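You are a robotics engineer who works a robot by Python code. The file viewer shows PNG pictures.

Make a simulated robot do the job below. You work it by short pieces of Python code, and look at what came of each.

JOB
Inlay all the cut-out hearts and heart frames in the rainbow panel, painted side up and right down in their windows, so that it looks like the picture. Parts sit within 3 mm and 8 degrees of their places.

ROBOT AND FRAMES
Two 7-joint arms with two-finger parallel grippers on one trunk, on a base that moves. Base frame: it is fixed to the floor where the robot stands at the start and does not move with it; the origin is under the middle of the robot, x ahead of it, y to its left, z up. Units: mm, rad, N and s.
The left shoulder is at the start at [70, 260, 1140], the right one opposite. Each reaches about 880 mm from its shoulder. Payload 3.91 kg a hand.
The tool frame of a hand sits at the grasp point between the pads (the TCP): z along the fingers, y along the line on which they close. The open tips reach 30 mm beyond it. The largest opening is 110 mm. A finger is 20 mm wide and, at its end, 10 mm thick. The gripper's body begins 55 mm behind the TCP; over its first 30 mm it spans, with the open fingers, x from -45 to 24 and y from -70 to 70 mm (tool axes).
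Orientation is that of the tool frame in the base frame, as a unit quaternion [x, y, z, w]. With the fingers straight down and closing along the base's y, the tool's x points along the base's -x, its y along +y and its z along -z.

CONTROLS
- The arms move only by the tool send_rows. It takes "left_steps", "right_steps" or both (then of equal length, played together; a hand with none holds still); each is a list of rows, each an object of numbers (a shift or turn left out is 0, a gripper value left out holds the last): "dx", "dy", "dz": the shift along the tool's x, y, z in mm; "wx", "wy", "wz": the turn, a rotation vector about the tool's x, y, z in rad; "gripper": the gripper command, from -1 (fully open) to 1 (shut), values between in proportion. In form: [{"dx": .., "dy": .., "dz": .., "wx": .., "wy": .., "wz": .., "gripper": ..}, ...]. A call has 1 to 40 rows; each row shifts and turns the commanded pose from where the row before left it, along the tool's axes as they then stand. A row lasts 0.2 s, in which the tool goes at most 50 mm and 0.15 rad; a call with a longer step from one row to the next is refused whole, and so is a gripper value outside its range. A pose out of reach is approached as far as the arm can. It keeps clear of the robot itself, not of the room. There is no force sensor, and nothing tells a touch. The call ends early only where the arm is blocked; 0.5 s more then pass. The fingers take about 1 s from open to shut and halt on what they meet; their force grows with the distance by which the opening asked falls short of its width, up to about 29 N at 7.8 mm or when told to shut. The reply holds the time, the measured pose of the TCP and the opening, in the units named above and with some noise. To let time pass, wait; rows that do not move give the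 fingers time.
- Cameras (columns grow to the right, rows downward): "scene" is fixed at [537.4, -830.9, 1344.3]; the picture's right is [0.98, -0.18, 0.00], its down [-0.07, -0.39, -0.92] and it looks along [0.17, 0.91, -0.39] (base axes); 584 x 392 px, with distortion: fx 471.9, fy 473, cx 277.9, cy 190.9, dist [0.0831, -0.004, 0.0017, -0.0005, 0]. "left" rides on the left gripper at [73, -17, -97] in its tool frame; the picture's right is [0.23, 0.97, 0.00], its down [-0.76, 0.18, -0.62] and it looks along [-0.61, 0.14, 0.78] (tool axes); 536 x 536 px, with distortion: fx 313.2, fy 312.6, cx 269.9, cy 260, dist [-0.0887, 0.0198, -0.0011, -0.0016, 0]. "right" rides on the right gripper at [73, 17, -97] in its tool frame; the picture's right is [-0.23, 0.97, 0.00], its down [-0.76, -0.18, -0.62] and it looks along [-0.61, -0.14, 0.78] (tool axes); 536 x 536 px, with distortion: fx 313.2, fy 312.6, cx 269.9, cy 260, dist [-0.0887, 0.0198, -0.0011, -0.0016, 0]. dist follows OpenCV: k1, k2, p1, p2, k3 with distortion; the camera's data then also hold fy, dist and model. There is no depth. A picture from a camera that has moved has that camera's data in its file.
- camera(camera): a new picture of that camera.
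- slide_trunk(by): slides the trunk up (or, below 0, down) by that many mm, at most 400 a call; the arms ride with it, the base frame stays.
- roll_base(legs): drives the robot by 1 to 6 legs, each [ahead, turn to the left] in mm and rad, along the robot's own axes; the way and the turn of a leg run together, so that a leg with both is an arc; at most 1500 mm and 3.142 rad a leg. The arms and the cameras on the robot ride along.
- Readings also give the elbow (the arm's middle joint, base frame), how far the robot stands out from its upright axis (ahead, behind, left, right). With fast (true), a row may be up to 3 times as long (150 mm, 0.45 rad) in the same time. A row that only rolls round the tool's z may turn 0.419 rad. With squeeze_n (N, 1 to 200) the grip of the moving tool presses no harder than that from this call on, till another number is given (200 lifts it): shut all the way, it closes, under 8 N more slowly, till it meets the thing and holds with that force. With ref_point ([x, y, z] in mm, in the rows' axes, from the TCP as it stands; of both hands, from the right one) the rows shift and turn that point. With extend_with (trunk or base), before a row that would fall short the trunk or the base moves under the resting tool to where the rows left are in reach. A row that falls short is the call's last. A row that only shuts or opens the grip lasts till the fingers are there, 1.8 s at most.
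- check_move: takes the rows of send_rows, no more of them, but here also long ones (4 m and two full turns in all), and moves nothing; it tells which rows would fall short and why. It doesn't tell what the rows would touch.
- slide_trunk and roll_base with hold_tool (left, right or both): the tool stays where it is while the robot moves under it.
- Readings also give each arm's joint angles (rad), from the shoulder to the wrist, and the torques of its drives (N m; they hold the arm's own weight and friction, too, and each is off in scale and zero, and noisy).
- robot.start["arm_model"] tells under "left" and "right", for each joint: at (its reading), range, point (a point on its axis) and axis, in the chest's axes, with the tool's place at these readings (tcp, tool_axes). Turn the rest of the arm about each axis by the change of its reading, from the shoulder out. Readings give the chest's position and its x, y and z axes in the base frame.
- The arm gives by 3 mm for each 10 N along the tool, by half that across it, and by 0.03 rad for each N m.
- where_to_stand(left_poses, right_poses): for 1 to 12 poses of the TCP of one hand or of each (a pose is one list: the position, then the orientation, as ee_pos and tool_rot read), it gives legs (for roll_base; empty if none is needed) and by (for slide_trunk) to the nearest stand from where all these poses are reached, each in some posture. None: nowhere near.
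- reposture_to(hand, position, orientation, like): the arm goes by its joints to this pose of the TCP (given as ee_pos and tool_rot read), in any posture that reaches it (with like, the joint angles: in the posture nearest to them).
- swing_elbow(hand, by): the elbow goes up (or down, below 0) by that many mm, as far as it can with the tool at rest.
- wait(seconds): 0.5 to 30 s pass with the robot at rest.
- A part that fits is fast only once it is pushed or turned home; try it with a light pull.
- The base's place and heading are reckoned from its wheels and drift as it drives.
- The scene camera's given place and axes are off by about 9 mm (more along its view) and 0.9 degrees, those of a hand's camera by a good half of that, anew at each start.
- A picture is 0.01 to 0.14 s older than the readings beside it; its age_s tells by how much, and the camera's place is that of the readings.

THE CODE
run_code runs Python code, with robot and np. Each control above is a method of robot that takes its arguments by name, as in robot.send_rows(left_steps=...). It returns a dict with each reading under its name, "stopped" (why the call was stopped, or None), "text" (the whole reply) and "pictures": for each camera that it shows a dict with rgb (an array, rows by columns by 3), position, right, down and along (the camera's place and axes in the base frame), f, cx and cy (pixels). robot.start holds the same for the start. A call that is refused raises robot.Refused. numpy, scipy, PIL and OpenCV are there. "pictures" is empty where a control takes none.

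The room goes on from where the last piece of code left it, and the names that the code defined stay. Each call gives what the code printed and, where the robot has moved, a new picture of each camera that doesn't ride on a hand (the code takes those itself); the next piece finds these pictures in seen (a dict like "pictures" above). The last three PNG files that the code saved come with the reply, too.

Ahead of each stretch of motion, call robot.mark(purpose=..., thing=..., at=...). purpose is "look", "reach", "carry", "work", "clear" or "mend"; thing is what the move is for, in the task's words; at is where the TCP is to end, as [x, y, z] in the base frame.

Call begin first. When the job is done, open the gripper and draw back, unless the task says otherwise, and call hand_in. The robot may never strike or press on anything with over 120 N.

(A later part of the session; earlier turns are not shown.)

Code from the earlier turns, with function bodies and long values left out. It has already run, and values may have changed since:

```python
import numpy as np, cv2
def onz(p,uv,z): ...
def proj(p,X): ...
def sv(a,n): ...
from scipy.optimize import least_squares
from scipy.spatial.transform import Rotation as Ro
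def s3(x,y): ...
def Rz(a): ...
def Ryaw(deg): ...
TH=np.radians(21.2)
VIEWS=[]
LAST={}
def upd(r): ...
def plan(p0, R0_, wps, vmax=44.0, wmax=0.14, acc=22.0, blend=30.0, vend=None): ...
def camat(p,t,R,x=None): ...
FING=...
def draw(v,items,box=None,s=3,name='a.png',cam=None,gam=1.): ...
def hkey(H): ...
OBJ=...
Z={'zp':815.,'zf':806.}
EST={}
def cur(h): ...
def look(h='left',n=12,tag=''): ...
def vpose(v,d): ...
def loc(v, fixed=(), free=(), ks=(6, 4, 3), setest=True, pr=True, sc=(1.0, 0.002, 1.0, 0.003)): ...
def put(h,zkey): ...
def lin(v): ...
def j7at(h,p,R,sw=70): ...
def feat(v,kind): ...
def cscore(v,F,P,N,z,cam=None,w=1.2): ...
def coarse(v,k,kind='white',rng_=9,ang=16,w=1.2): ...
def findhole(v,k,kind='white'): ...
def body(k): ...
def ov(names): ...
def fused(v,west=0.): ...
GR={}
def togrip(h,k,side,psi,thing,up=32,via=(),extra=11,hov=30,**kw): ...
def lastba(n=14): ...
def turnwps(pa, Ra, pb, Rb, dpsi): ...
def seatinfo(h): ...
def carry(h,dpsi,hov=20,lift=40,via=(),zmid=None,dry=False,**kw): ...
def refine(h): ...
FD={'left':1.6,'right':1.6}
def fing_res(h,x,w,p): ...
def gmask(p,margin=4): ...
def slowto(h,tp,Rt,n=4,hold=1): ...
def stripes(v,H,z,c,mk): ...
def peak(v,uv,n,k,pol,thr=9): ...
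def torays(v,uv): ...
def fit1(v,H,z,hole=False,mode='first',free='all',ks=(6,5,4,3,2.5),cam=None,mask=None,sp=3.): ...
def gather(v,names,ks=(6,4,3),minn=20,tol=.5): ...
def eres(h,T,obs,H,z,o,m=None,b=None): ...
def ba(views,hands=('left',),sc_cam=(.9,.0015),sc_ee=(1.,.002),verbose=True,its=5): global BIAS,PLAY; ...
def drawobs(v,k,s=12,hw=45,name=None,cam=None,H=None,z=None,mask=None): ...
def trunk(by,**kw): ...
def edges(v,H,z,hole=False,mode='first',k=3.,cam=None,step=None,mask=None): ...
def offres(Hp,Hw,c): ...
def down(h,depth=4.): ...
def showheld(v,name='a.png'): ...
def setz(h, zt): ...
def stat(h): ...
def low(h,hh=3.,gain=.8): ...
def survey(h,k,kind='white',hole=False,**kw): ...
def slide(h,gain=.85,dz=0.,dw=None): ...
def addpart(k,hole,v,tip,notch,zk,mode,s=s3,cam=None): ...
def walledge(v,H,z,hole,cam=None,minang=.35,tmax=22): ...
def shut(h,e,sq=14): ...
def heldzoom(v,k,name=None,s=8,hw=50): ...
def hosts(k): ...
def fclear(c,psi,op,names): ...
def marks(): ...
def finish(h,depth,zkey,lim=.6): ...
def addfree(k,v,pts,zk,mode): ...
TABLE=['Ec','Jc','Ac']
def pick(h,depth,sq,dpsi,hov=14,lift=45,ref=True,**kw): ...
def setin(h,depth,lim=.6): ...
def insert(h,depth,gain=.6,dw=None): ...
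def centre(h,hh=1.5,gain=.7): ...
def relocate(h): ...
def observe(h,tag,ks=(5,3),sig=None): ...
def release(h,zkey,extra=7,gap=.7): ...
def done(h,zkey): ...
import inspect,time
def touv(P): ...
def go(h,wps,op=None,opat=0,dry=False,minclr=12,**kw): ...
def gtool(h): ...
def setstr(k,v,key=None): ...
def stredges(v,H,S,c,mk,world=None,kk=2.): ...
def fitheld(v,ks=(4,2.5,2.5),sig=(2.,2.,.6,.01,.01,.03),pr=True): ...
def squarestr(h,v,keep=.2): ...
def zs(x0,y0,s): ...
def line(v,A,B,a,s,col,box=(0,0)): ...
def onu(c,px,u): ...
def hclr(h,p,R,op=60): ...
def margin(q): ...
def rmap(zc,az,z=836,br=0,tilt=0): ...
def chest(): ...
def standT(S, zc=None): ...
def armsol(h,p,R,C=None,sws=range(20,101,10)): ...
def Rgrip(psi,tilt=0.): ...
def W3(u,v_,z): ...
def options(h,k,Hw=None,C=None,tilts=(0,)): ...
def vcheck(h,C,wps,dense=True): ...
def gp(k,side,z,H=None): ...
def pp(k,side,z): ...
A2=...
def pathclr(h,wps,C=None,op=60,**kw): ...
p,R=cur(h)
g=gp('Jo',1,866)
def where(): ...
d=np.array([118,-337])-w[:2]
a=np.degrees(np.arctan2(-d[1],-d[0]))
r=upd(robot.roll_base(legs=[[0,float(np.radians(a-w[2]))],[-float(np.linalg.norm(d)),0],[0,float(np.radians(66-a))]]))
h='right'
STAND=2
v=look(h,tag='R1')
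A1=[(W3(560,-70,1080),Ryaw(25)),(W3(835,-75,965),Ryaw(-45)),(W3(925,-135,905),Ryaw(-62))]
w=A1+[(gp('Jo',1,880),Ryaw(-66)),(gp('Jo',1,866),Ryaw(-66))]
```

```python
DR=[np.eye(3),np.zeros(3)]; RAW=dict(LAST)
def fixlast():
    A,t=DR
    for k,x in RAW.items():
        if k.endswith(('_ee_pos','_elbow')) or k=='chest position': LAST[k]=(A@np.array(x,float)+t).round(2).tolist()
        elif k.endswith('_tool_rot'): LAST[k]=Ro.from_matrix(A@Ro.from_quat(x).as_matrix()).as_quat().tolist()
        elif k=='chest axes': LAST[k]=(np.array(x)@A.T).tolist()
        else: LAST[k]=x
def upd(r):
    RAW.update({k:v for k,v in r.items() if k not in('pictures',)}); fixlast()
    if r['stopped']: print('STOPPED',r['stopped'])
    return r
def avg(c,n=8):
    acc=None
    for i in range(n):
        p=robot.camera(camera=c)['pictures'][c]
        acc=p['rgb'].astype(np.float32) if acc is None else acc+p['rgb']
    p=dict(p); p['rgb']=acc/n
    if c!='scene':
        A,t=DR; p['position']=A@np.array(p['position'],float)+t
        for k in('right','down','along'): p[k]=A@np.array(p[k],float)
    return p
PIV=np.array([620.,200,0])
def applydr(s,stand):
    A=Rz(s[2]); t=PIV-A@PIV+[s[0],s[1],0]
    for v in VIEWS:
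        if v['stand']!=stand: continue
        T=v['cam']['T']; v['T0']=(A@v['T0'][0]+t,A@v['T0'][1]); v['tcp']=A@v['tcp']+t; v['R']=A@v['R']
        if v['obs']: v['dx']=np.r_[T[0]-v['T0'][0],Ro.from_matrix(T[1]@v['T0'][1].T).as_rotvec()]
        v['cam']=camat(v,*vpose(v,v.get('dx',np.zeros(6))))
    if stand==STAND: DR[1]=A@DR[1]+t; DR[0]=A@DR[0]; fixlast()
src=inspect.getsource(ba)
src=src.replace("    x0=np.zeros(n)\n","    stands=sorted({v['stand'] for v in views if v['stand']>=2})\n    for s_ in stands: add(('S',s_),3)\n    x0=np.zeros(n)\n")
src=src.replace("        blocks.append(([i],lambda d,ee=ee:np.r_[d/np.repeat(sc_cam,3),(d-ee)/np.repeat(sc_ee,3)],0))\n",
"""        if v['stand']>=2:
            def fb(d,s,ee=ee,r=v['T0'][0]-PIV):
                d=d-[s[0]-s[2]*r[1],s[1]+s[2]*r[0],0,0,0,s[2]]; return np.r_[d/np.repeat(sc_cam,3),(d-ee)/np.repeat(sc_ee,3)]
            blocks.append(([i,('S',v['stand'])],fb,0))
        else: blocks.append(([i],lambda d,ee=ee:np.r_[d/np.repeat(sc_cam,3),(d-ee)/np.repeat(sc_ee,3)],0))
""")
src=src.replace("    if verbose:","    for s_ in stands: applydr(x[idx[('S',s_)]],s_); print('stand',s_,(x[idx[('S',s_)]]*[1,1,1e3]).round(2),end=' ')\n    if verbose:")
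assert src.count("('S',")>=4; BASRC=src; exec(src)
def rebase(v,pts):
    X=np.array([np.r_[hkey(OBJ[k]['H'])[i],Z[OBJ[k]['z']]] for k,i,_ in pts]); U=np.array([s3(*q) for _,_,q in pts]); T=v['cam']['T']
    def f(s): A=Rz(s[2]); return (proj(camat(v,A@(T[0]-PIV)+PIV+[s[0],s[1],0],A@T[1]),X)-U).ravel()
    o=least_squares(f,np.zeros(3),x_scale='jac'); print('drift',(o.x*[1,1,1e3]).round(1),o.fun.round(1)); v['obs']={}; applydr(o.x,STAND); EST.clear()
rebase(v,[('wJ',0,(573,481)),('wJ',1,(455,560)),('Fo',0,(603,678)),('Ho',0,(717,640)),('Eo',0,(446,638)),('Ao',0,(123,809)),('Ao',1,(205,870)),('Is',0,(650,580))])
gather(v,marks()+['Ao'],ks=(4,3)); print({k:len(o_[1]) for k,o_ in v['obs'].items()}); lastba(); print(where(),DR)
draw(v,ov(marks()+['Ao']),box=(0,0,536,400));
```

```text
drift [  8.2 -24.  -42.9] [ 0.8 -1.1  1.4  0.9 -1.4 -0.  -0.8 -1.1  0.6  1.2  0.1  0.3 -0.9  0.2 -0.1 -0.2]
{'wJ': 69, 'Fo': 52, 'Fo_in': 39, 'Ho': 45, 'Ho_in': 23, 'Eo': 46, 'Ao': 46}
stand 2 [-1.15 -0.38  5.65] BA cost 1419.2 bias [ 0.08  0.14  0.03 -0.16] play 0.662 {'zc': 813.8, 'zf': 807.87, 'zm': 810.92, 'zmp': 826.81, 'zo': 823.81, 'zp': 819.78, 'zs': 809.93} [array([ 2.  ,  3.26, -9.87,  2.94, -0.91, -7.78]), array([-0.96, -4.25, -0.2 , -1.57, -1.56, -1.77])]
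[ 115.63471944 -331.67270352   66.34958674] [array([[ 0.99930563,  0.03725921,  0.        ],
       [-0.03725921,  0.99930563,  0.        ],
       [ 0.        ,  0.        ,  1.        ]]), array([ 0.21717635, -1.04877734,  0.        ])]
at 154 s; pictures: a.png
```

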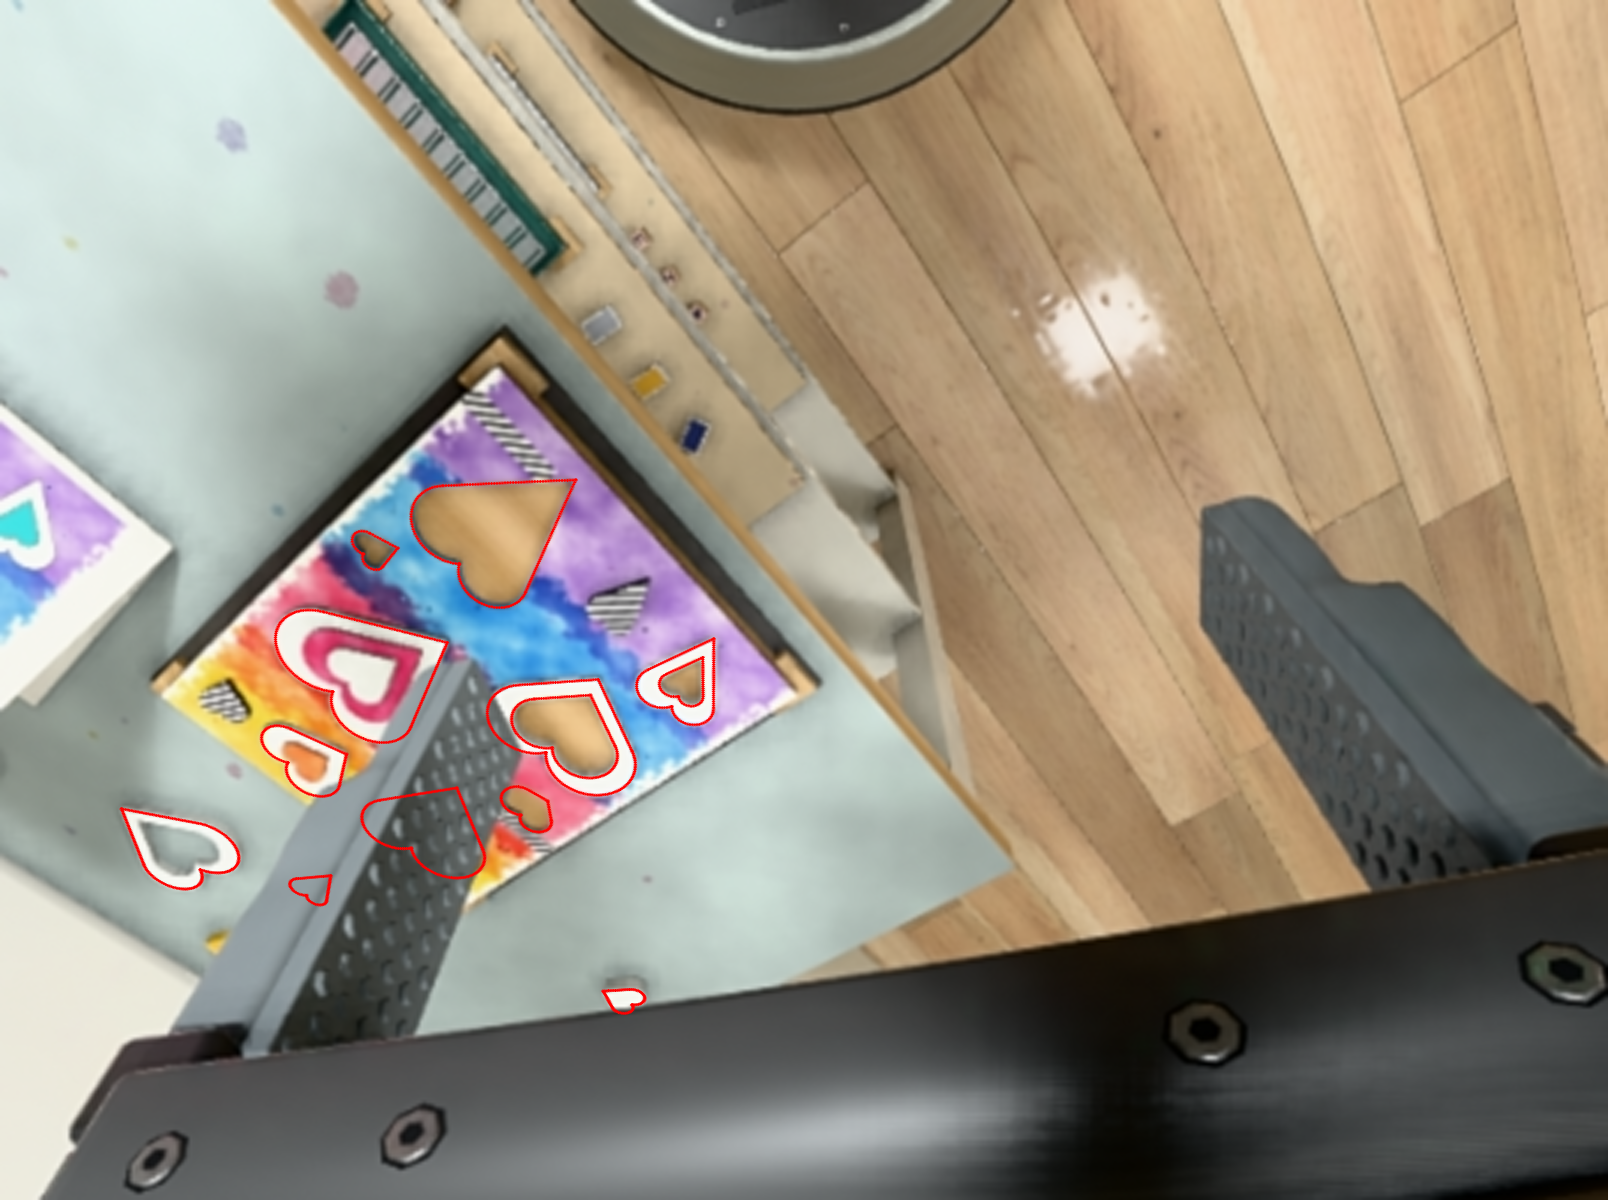

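```python
print(TABLE); TABLE.append('Ao') if isinstance(TABLE,list) else TABLE.add('Ao')
A1=[(W3(560,-70,1080),Ryaw(25)),(W3(835,-70,965),Ryaw(-45)),(W3(935,-130,905),Ryaw(-62))]
w=A1+[(gp('Jo',1,880),Ryaw(-66)),(gp('Jo',1,866),Ryaw(-66))]
if go(h,w,op=85,dry=True,blend=18,vend=9):
    v=togrip(h,'Jo',1,-66,'white heart frame',up=0,hov=28,via=A1)
    draw(v,ov(body('Jo')+marks()),box=(0,0,536,360))
```

```text
['Ec', 'Jc', 'Ac']
clearance stand 13 wall 24
25 every row is in reach
clearance stand 13 wall 24
right t 159.7 pos [967.3  152.22 863.  ] yaw -65.7 z-axis [ 0.003  0.001 -1.   ] open 84.9 q [1.47, 1.058, -2.189, 0.771, -1.002, 0.442, -2.173] elbow [817.6, -16.71, 1224.8] chest [229.89, -269.19, 1262.7]
at 160 s; pictures: scene, a.png
```

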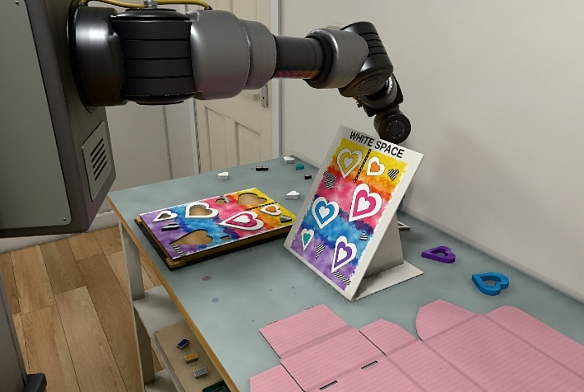

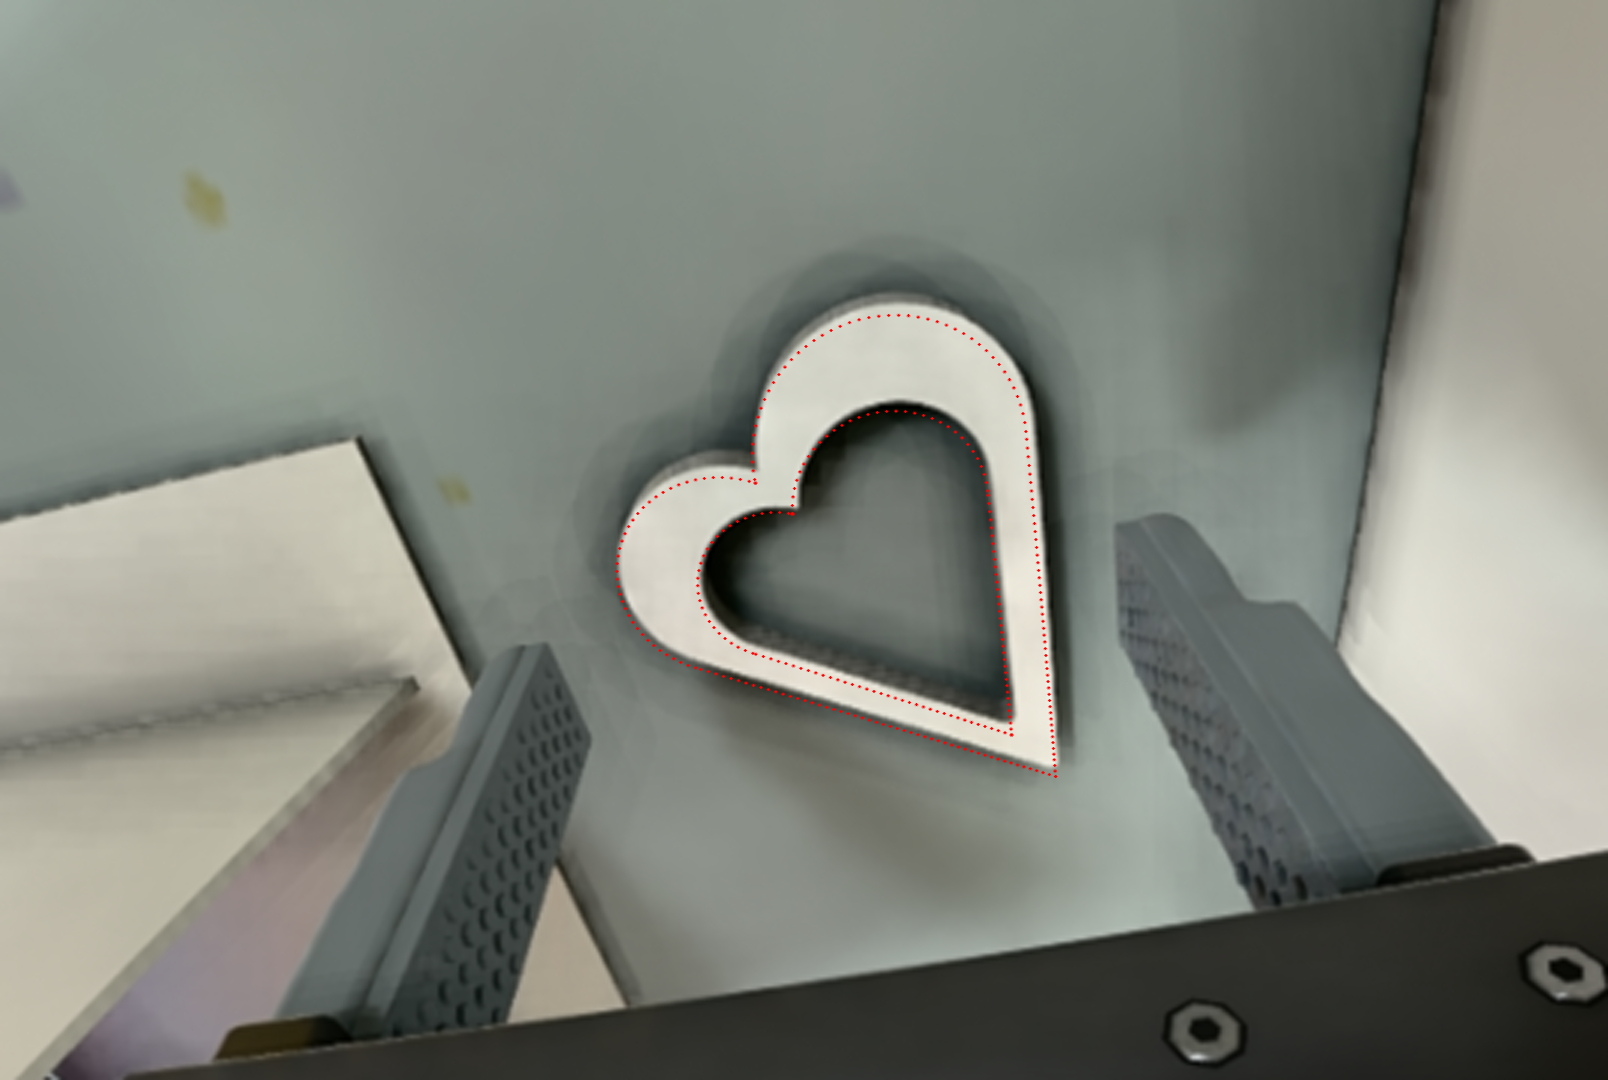

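```python
survey(h,'Jo','white',hole=True,rng_=5,ang=6)
def fingview(v,name='b.png'):
    q=camat(v,np.zeros(3),np.eye(3)); o=(v['open']+FD[v['hand']])/2; U=proj(q,[[9.7,-o,30],[-9.7,-o,30],[9.7,o,30],[-9.7,o,30]]); ims=[]
    for j in(0,2):
        x0,y0=(U[j:j+2].mean(0)-28).astype(int); im=draw(v,[],box=(x0,y0,x0+56,y0+56),s=12,name=None,gam=.7); print(x0,y0)
        for u in((U[j:j+2]-[x0,y0]+.5)*12-.5).astype(int): cv2.circle(im,(int(u[0]),int(u[1])),4,(255,0,0),-1)
        ims.append(im)
    sv(np.hstack(ims),name); print(U.round(1))
fingview(v)
print('wall foot',touv(onz(v['cam'],[s3(1438,20),s3(1342,640)],800)).round(),'plate',touv(onz(v['cam'],[s3(358,438)],802)).round())
```

```text
coarse Jo 59.6 [0. 2. 0.]
Jo fit [961.07 160.89   2.42  19.24  22.65  17.85  75.43  -7.15] 0.13 261 | expected [19.12 22.49 17.9  75.87 -6.94]
hole 60.0 0.7 [966.66 156.95   2.43  14.07  16.4   12.54  53.85  -4.77] 0.12 183
stand 2 [-0.06 -0.9  -0.93] BA cost 1438.8 bias [ 0.08  0.14  0.03 -0.16] play 0.662 {'zc': 813.78, 'zf': 807.85, 'zm': 810.9, 'zmp': 826.79, 'zo': 823.8, 'zp': 819.77, 'zs': 809.91} [array([ 2.  ,  3.25, -9.87,  2.92, -0.91, -7.85]), array([-0.87, -4.3 , -0.16, -1.63, -2.23, -2.26])]
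['Jo', 'Jo_in'] [960.89 159.23   2.42  19.25  22.62  17.9   75.58  -6.98] dx [ 0.31 -0.21  0.32]
161 201
343 164
[[182.1 213.1]
 [197.1 245.8]
 [370.9 173.8]
 [372.4 212. ]]
wall foot [[1053. -144.  800.]
 [1054. -246.  800.]] plate [[ 880. -174.  802.]]
at 160 s; pictures: a.png, b.png
```

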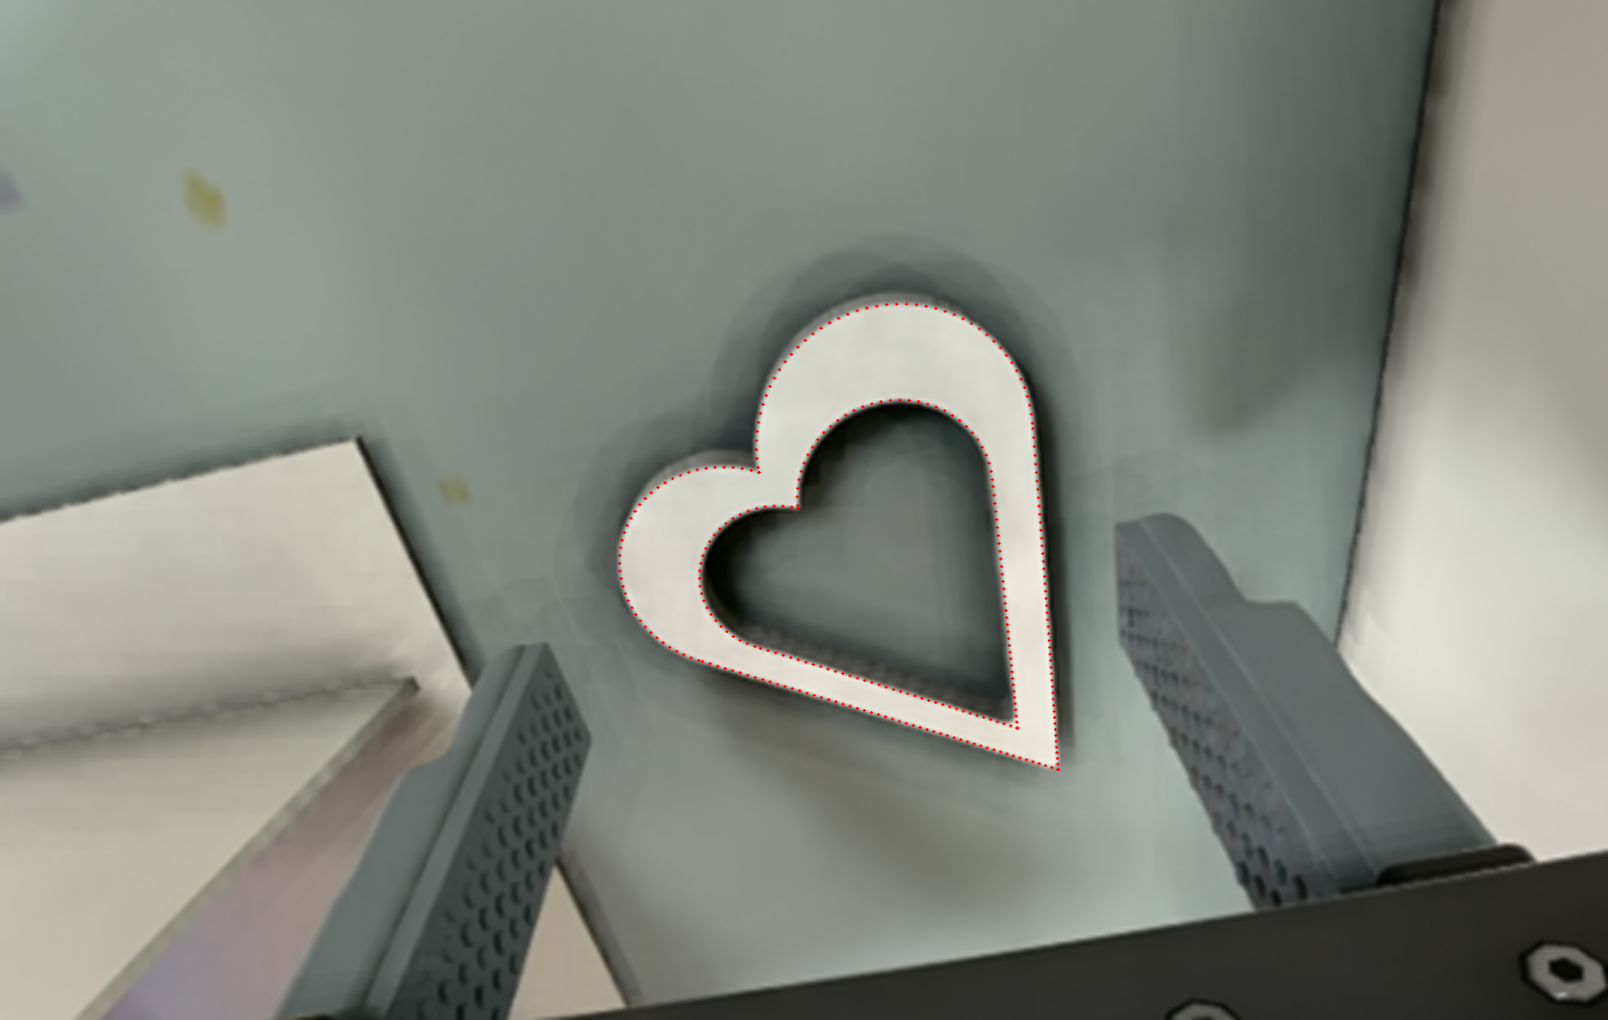

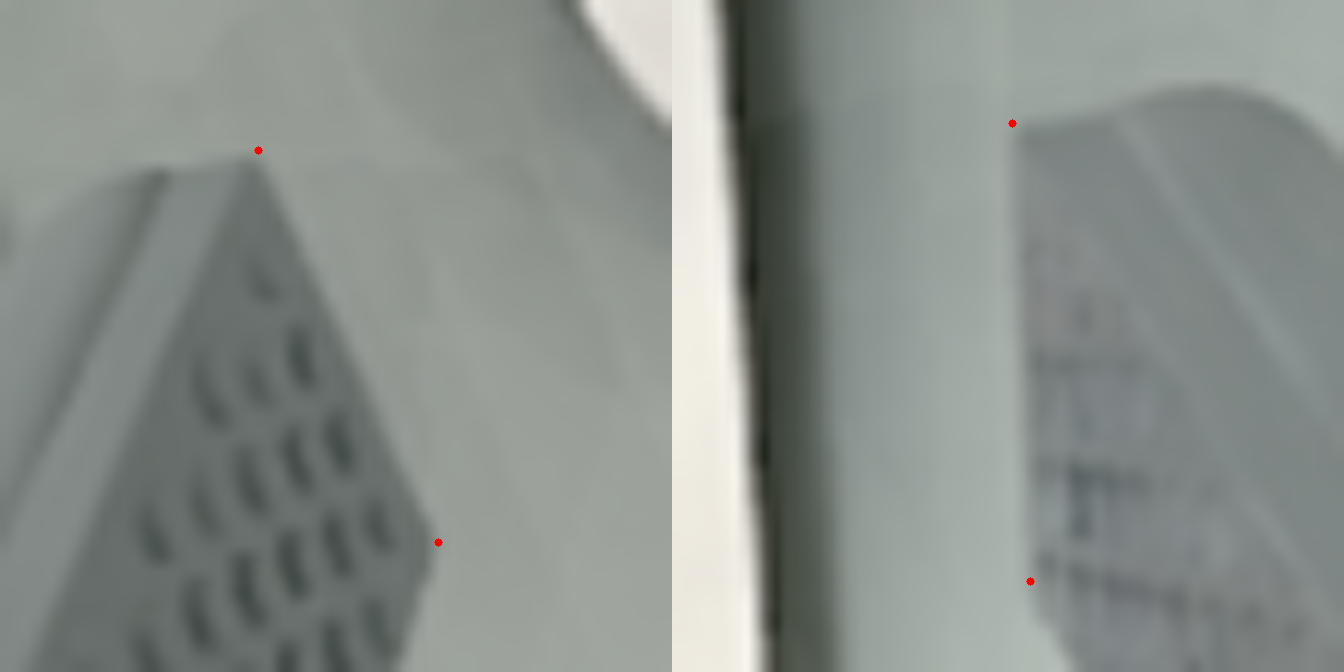

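```python
FING['right'].append((84.9,[zs(161,201,12)(260,155),zs(161,201,12)(439,545),zs(343,164,12)(340,130),zs(343,164,12)(358,597)]))
v,e,ok=down(h,4.2); print(ok)
if ok:
    v=shut(h,e,16); print(LAST[h+'_opening'],GR[h]['w'],gtool(h))
    via=[(W3(935,-125,890),Ryaw(-68)),(W3(830,-65,895),Ryaw(-80))]
    carry(h,-114,hov=14,lift=40,via=via,dry=True)
    showheld(v)
```

```text
clearance stand 21 wall 24
right t 161.4 pos [965.84 154.75 835.4 ] yaw -66.6 z-axis [-0.004 -0.002 -1.   ] open 84.9 q [1.37, 1.007, -2.18, 0.684, -0.934, 0.496, -2.143] elbow [808.07, -9.04, 1201.1] chest [229.3, -269.53, 1262.7]
atJo pose [965.44 153.67 834.57] yaw -66.63 z [-3.1 -1.4] sd [0.71 0.71 0.06 1.24 1.09 1.66] 
  vs cam [0.4  1.08 0.32] [-0.1 -0.4  0.1] vs ee [-0.4  -1.08 -0.83] [ 0.8 -0.8 -0.3] vs plan [-0.06  0.83  0.92] [-1.4  3.1 -1.2]
   {'Jo': (308, 0.11), 'Jo_in': (213, 0.12)}
grasp in tool [-0.65  0.22 26.72] yaw 0.0
True
right t 162.4 pos [965.09 153.38 836.3 ] yaw -66.6 z-axis [-0.004 -0.002 -1.   ] open 73.3 q [1.37, 1.009, -2.18, 0.686, -0.934, 0.496, -2.145] elbow [808.07, -9.04, 1201.1] chest [229.2, -269.62, 1262.7]
held: shift [ 0.76 -0.15  0.5 ] rot [0.3 0.3 1. ] n 600 e80 0.13 t [ 7.81 -1.62 27.23]
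width 74.2
gripJo pose [965.25 153.52 835.49] yaw -66.66 z [-3.8 -0.9] sd [0.71 0.71 0.71 1.66 1.66 1.66] 
  vs cam [-0.16 -0.14  0.81] [-0.6  0.1  0.4] vs ee [ 0.16  0.14 -0.81] [ 1.3 -0.1 -0.8] vs plan [-0.19 -0.15  0.92] [ 0.5  0.7 -0.5]
   {}
top in tool by landmarks 27.65 (0 points)
73.3 74.19593372445793 (array([ 0.11,  0.06, 27.22]), np.float64(0.045825913640598515))
clearance stand 25 wall 24
22 every row is in reach
at 162 s; pictures: scene, a.png
```

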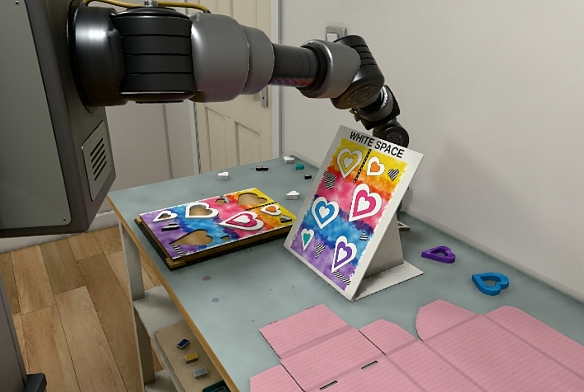

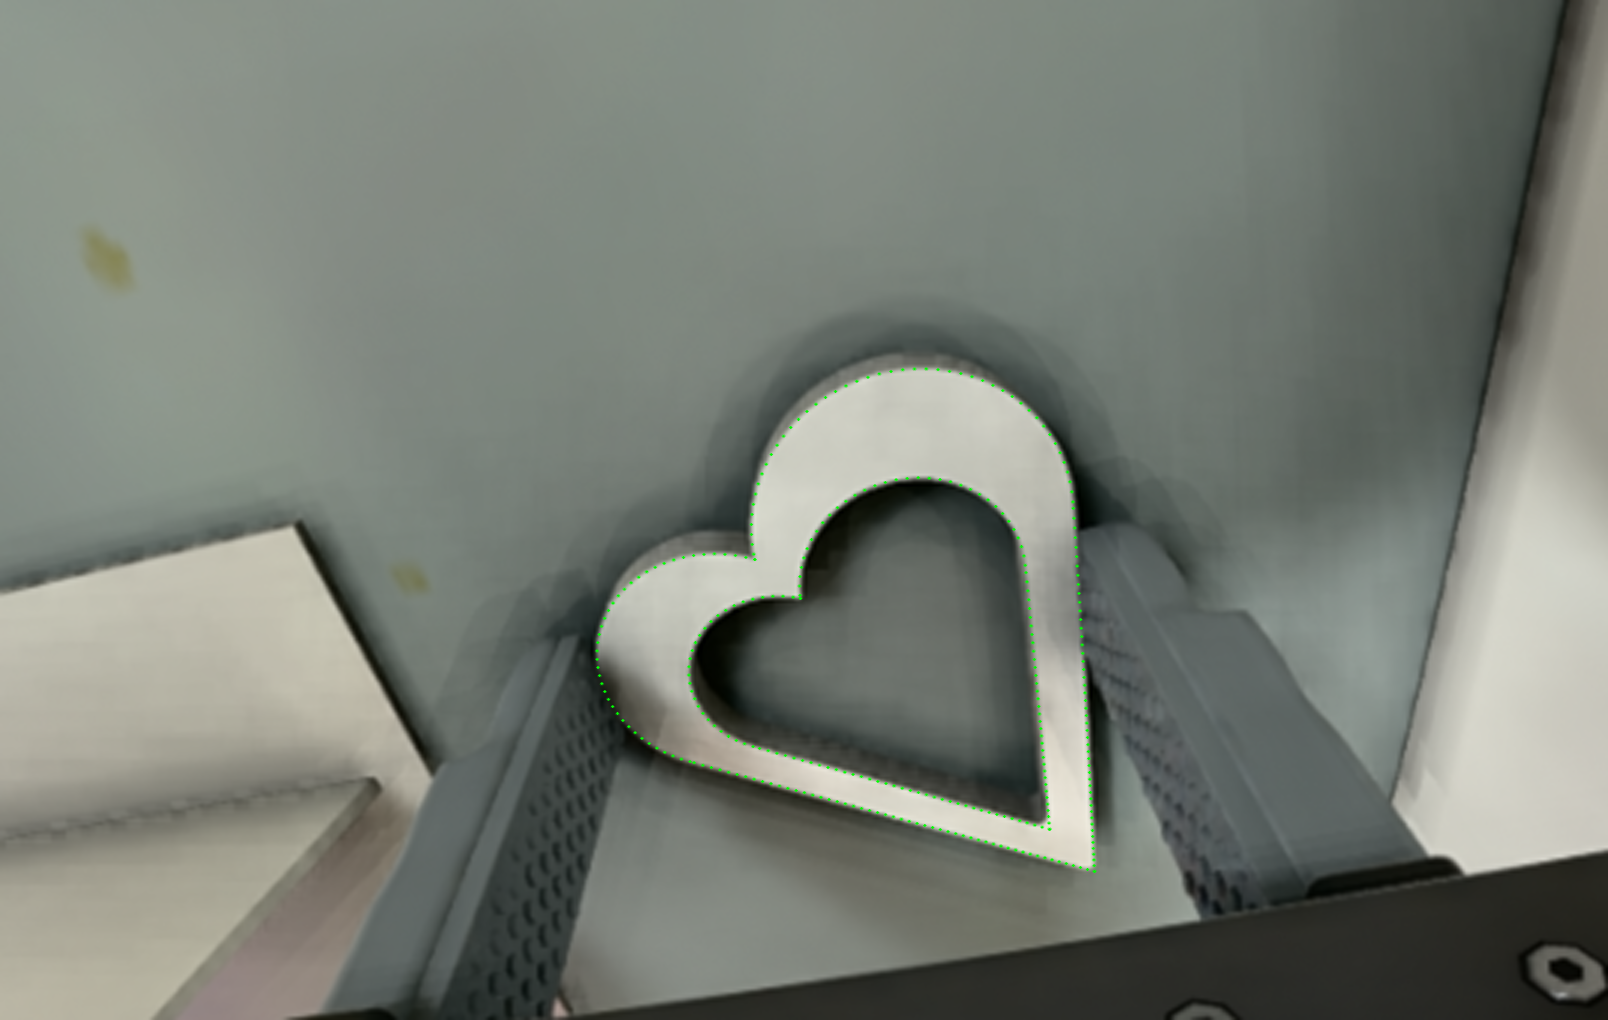

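```python
v,Ht=carry(h,-114,hov=14,lift=40,via=via); refine(h); print(stat(h),gtool(h)); showheld(v)
```

```text
clearance stand 25 wall 24
right t 167.6 pos [515.1  138.75 868.8 ] yaw 166.1 z-axis [ 0.001  0.004 -1.   ] open 73.3 q [1.461, 0.703, -1.911, 2.054, -1.239, -0.265, 1.52] elbow [725.29, 82.09, 1212.8] chest [229.61, -269.34, 1258.1]
held: shift [0.02 0.01 0.03] rot [-0.2 -0.6 -0.1] n 600 e80 0.16 t [ 7.83 -1.61 27.25]
overJo pose [514.46 139.05 868.41] yaw 166.07 z [0.3 4.5] sd [0.05 0.03 0.07 0.45 0.77 0.24] 
  vs cam [ 0.19  1.03 -0.09] [-0.1 -0.9  0.5] vs ee [-0.64  0.3  -0.39] [ 0.6  0.3 -0.7] vs plan [ 0.94  2.34 -0.58] [ 1.4  0.1 -4. ]
   {'wG': (77, 0.2), 'wJ': (124, 0.22), 'Fo': (127, 0.14), 'Fo_in': (104, 0.11), 'Eo': (105, 0.12)}
err xy [0.94 2.34] yaw -0.22 h 13.39 (13.33..13.45) gap min -1.87 (play 0.69, misfit 0.06)
stand 2 [-0.09  0.29 -0.75] BA cost 1503.8 bias [ 0.07  0.14  0.03 -0.16] play 0.662 {'zc': 813.77, 'zf': 807.84, 'zm': 810.9, 'zmp': 826.78, 'zo': 823.79, 'zp': 819.76, 'zs': 809.91} [array([ 2.  ,  3.26, -9.88,  2.97, -0.89, -7.92]), array([-0.78, -4.29, -0.15, -1.34, -1.82, -2.91])]
held: shift [0.05 0.   0.18] rot [-0.2 -0.3 -1.3] n 598 e80 0.16 t [ 7.88 -1.61 27.44]
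wJ [521.5  136.5    0.2   19.97  23.34  17.92  76.88  -7.01] {'wG': 0.17, 'wJ': 0.2, 'Fo': 0.13, 'Fo_in': 0.11, 'Eo': 0.11}
err xy [0.86 2.37] yaw -0.21 h 13.23 (13.16..13.33) gap min -1.87 (play 0.68, misfit 0.03)
{'e': array([0.85520802, 2.36650123]), 'h': np.float64(13.232117068835691), 'hmax': np.float64(13.324898594839738), 'over': np.float64(2.550898096965211), 'cl': np.float64(0.678220127041497)} (array([ 0.15,  0.07, 27.43]), np.float64(0.04468933655219587))
at 168 s; pictures: scene, a.png
```

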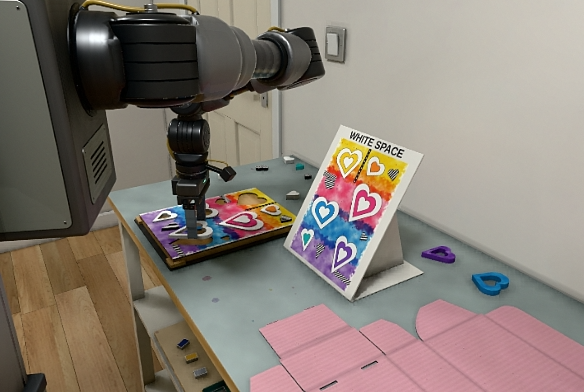

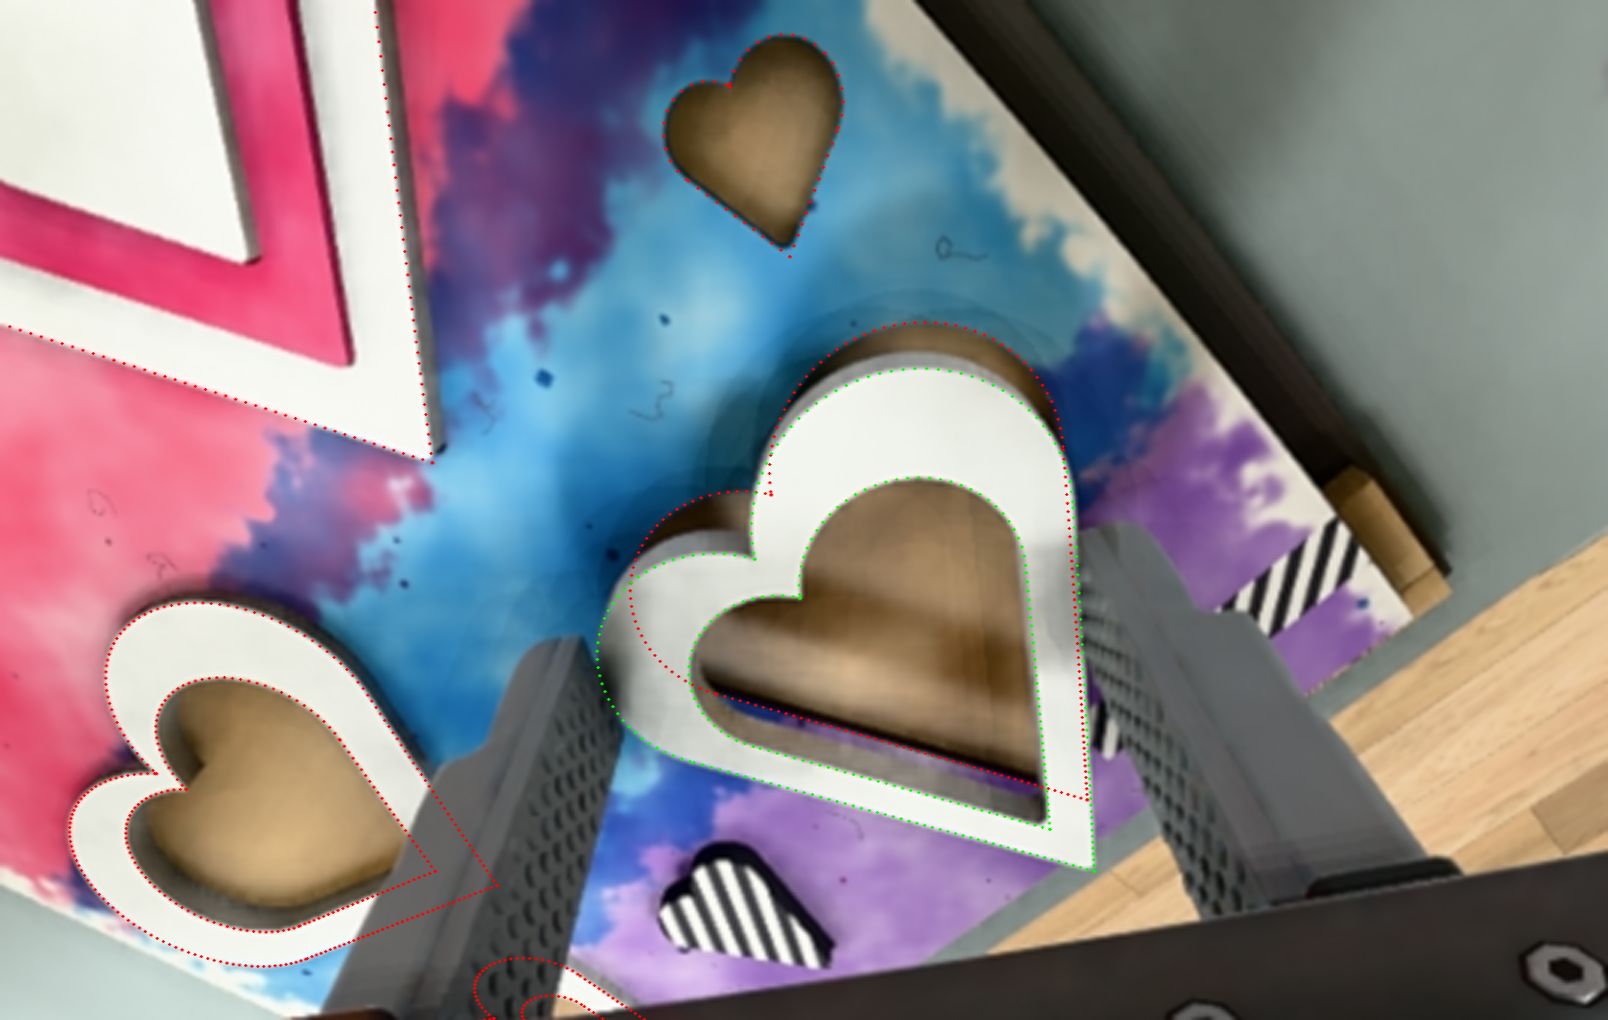

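```python
v,ok=setin(h,2.3,.6); print(ok,stat(h)); showheld(v)
```

```text
held: shift [-0.01  0.01  0.03] rot [ 0.6 -0.4  0.6] n 598 e80 0.14 t [ 7.87 -1.6  27.47]
lowJo pose [514.53 138.64 858.19] yaw 166.13 z [0.1 4.7] sd [0.05 0.03 0.1  0.64 1.04 0.24] 
  vs cam [ 0.98  0.07 -0.53] [ 1.1 -0.   0.2] vs ee [ 0.19  0.2  -0.71] [0.7 0.4 1.1] vs plan [ 0.68  0.86 -0.01] [ 0.8  0.6 -0.3]
   {'wG': (81, 0.15), 'wJ': (26, 0.25), 'Fo': (133, 0.13), 'Fo_in': (104, 0.08), 'Eo': (105, 0.11)}
err xy [1.03 1.95] yaw -0.15 h 2.95 (2.85..3.04) gap min -1.56 (play 0.68, misfit 0.03)
held: shift [ 0.   -0.   -0.01] rot [-0.5 -0.1 -0.4] n 598 e80 0.14 t [ 7.87 -1.6  27.46]
cenJo pose [513.16 136.26 857.18] yaw 166.07 z [-0.1  4.6] sd [0.04 0.04 0.11 0.67 1.02 0.25] 
  vs cam [ 1.04 -0.09 -0.97] [ 1.1 -0.5 -0. ] vs ee [-0.41 -0.31 -0.92] [0.6 0.6 0.2] vs plan [-0.76 -1.2   0.35] [-0.1  0.2 -0.9]
   {'wG': (81, 0.15), 'Fo': (139, 0.14), 'Fo_in': (109, 0.08), 'Eo': (100, 0.11)}
err xy [-0.35 -0.44] yaw -0.18 h 1.96 (1.87..2.07) gap min 0.17 (play 0.68, misfit 0.03)
held: shift [ 0.02 -0.01  0.03] rot [ -0.2 -33.5  -0.2] n 597 e80 0.13 t [ 7.89 -1.61 27.49]
inJo pose [512.79 136.52 852.41] yaw 166.09 z [-0.8  2.6] sd [0.04 0.03 0.11 0.65 1.02 0.25] 
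  vs cam [-0.85  0.66 -0.88] [ 3.1  0.7 -0.4] vs ee [-1.07  0.16 -0.99] [0.6 1.1 0.5] vs plan [-0.54  0.03 -0.52] [-2.   0.7  0.3]
   {'wG': (85, 0.15), 'Fo': (127, 0.15), 'Fo_in': (112, 0.1), 'Eo': (99, 0.11)}
err xy [-0.98 -0.19] yaw -0.13 h -2.85 (-3.92..-0.47) gap min -0.02 (play 0.68, misfit 0.03)
False {'e': array([-0.97843173, -0.18642315]), 'h': np.float64(-2.848382722700876), 'hmax': np.float64(-0.500568914997757), 'over': np.float64(0.6960004128868603), 'cl': np.float64(0.678220127041497)}
at 171 s; pictures: scene, a.png
```

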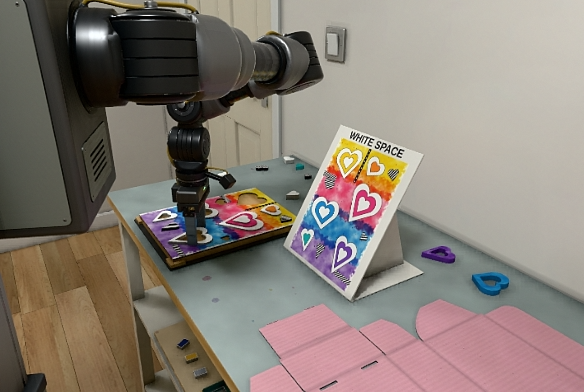

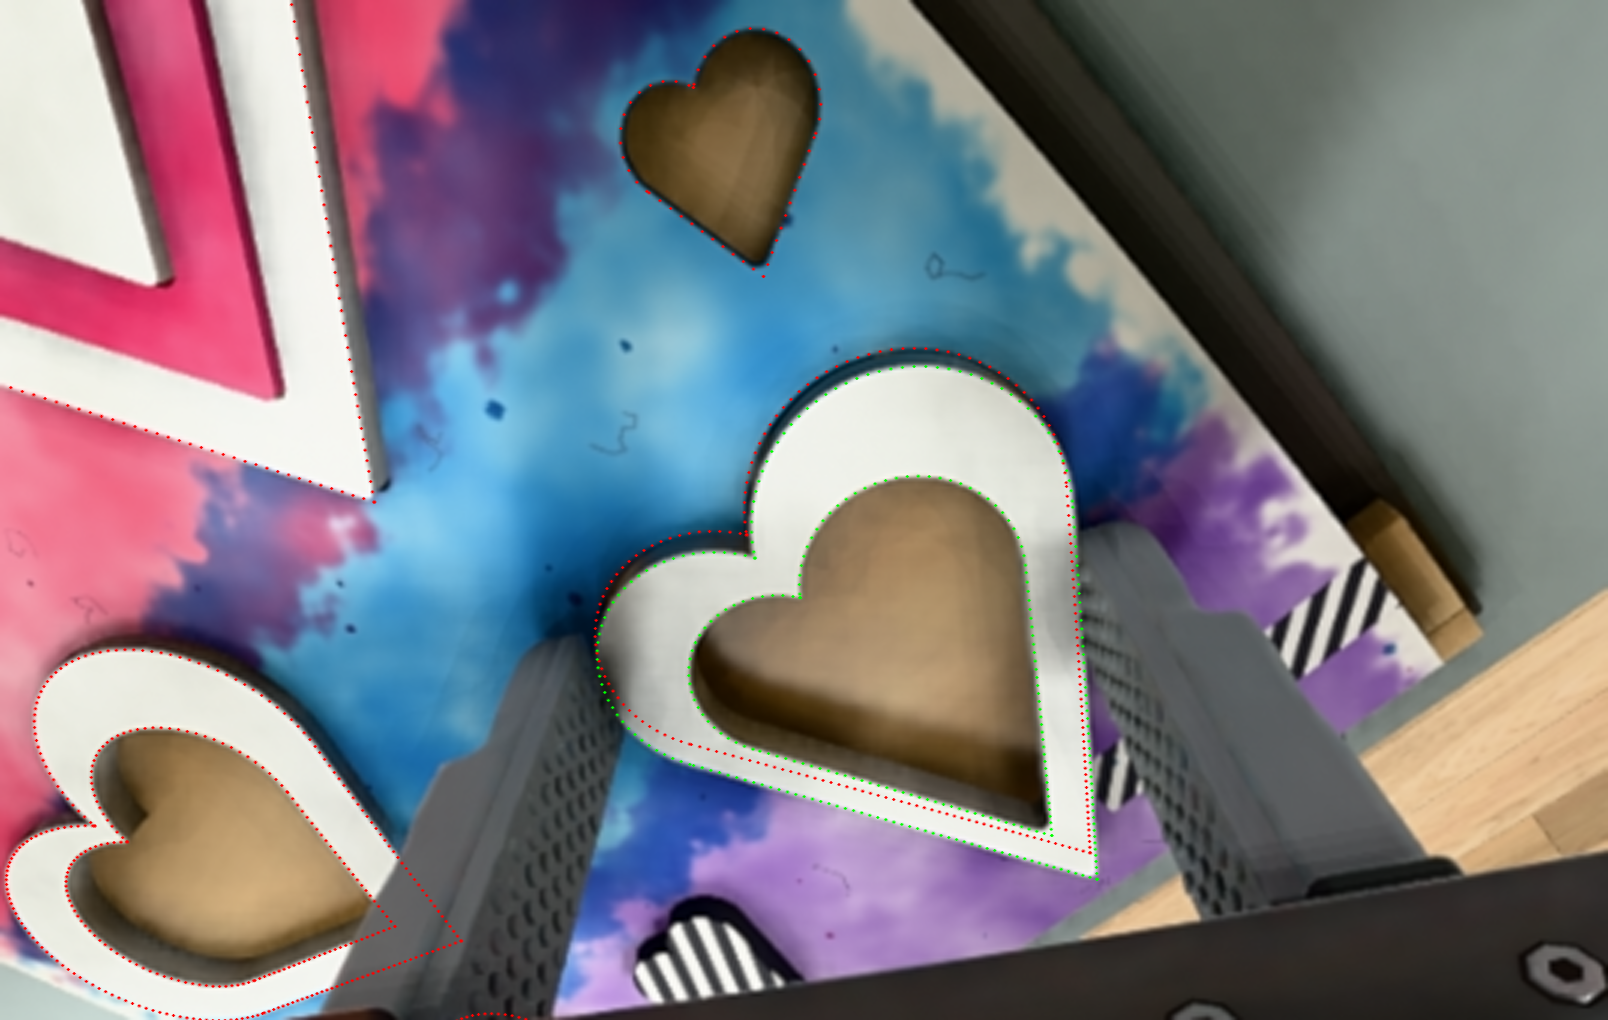

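```python
v,Ht=slide(h,.9,0.); print(stat(h)); showheld(v)
```

```text
held: shift [-0.02  0.01 -0.01] rot [0.4 1.7 0. ] n 597 e80 0.12 t [ 7.87 -1.6  27.48]
slideJo pose [513.36 136.87 852.31] yaw 166.08 z [0.8 3.4] sd [0.04 0.03 0.11 0.65 1.01 0.25] 
  vs cam [-0.82  0.64 -0.95] [ 2.3  0.4 -0.3] vs ee [-0.92  0.13 -1.09] [-0.5 -0.2  0.4] vs plan [-0.31  0.19 -0.1 ] [ 0.9 -1.6 -0.1]
   {'wG': (84, 0.15), 'Fo': (130, 0.15), 'Fo_in': (112, 0.09), 'Eo': (101, 0.11)}
err xy [-0.36  0.19] yaw -0.14 h -2.93 (-3.93..-0.81) gap min 0.12 (play 0.68, misfit 0.03)
{'e': array([-0.36080959,  0.19216885]), 'h': np.float64(-2.92796187157478), 'hmax': np.float64(-0.8332128626129816), 'over': np.float64(0.5524941648915606), 'cl': np.float64(0.678220127041497)}
at 172 s; pictures: scene, a.png
```

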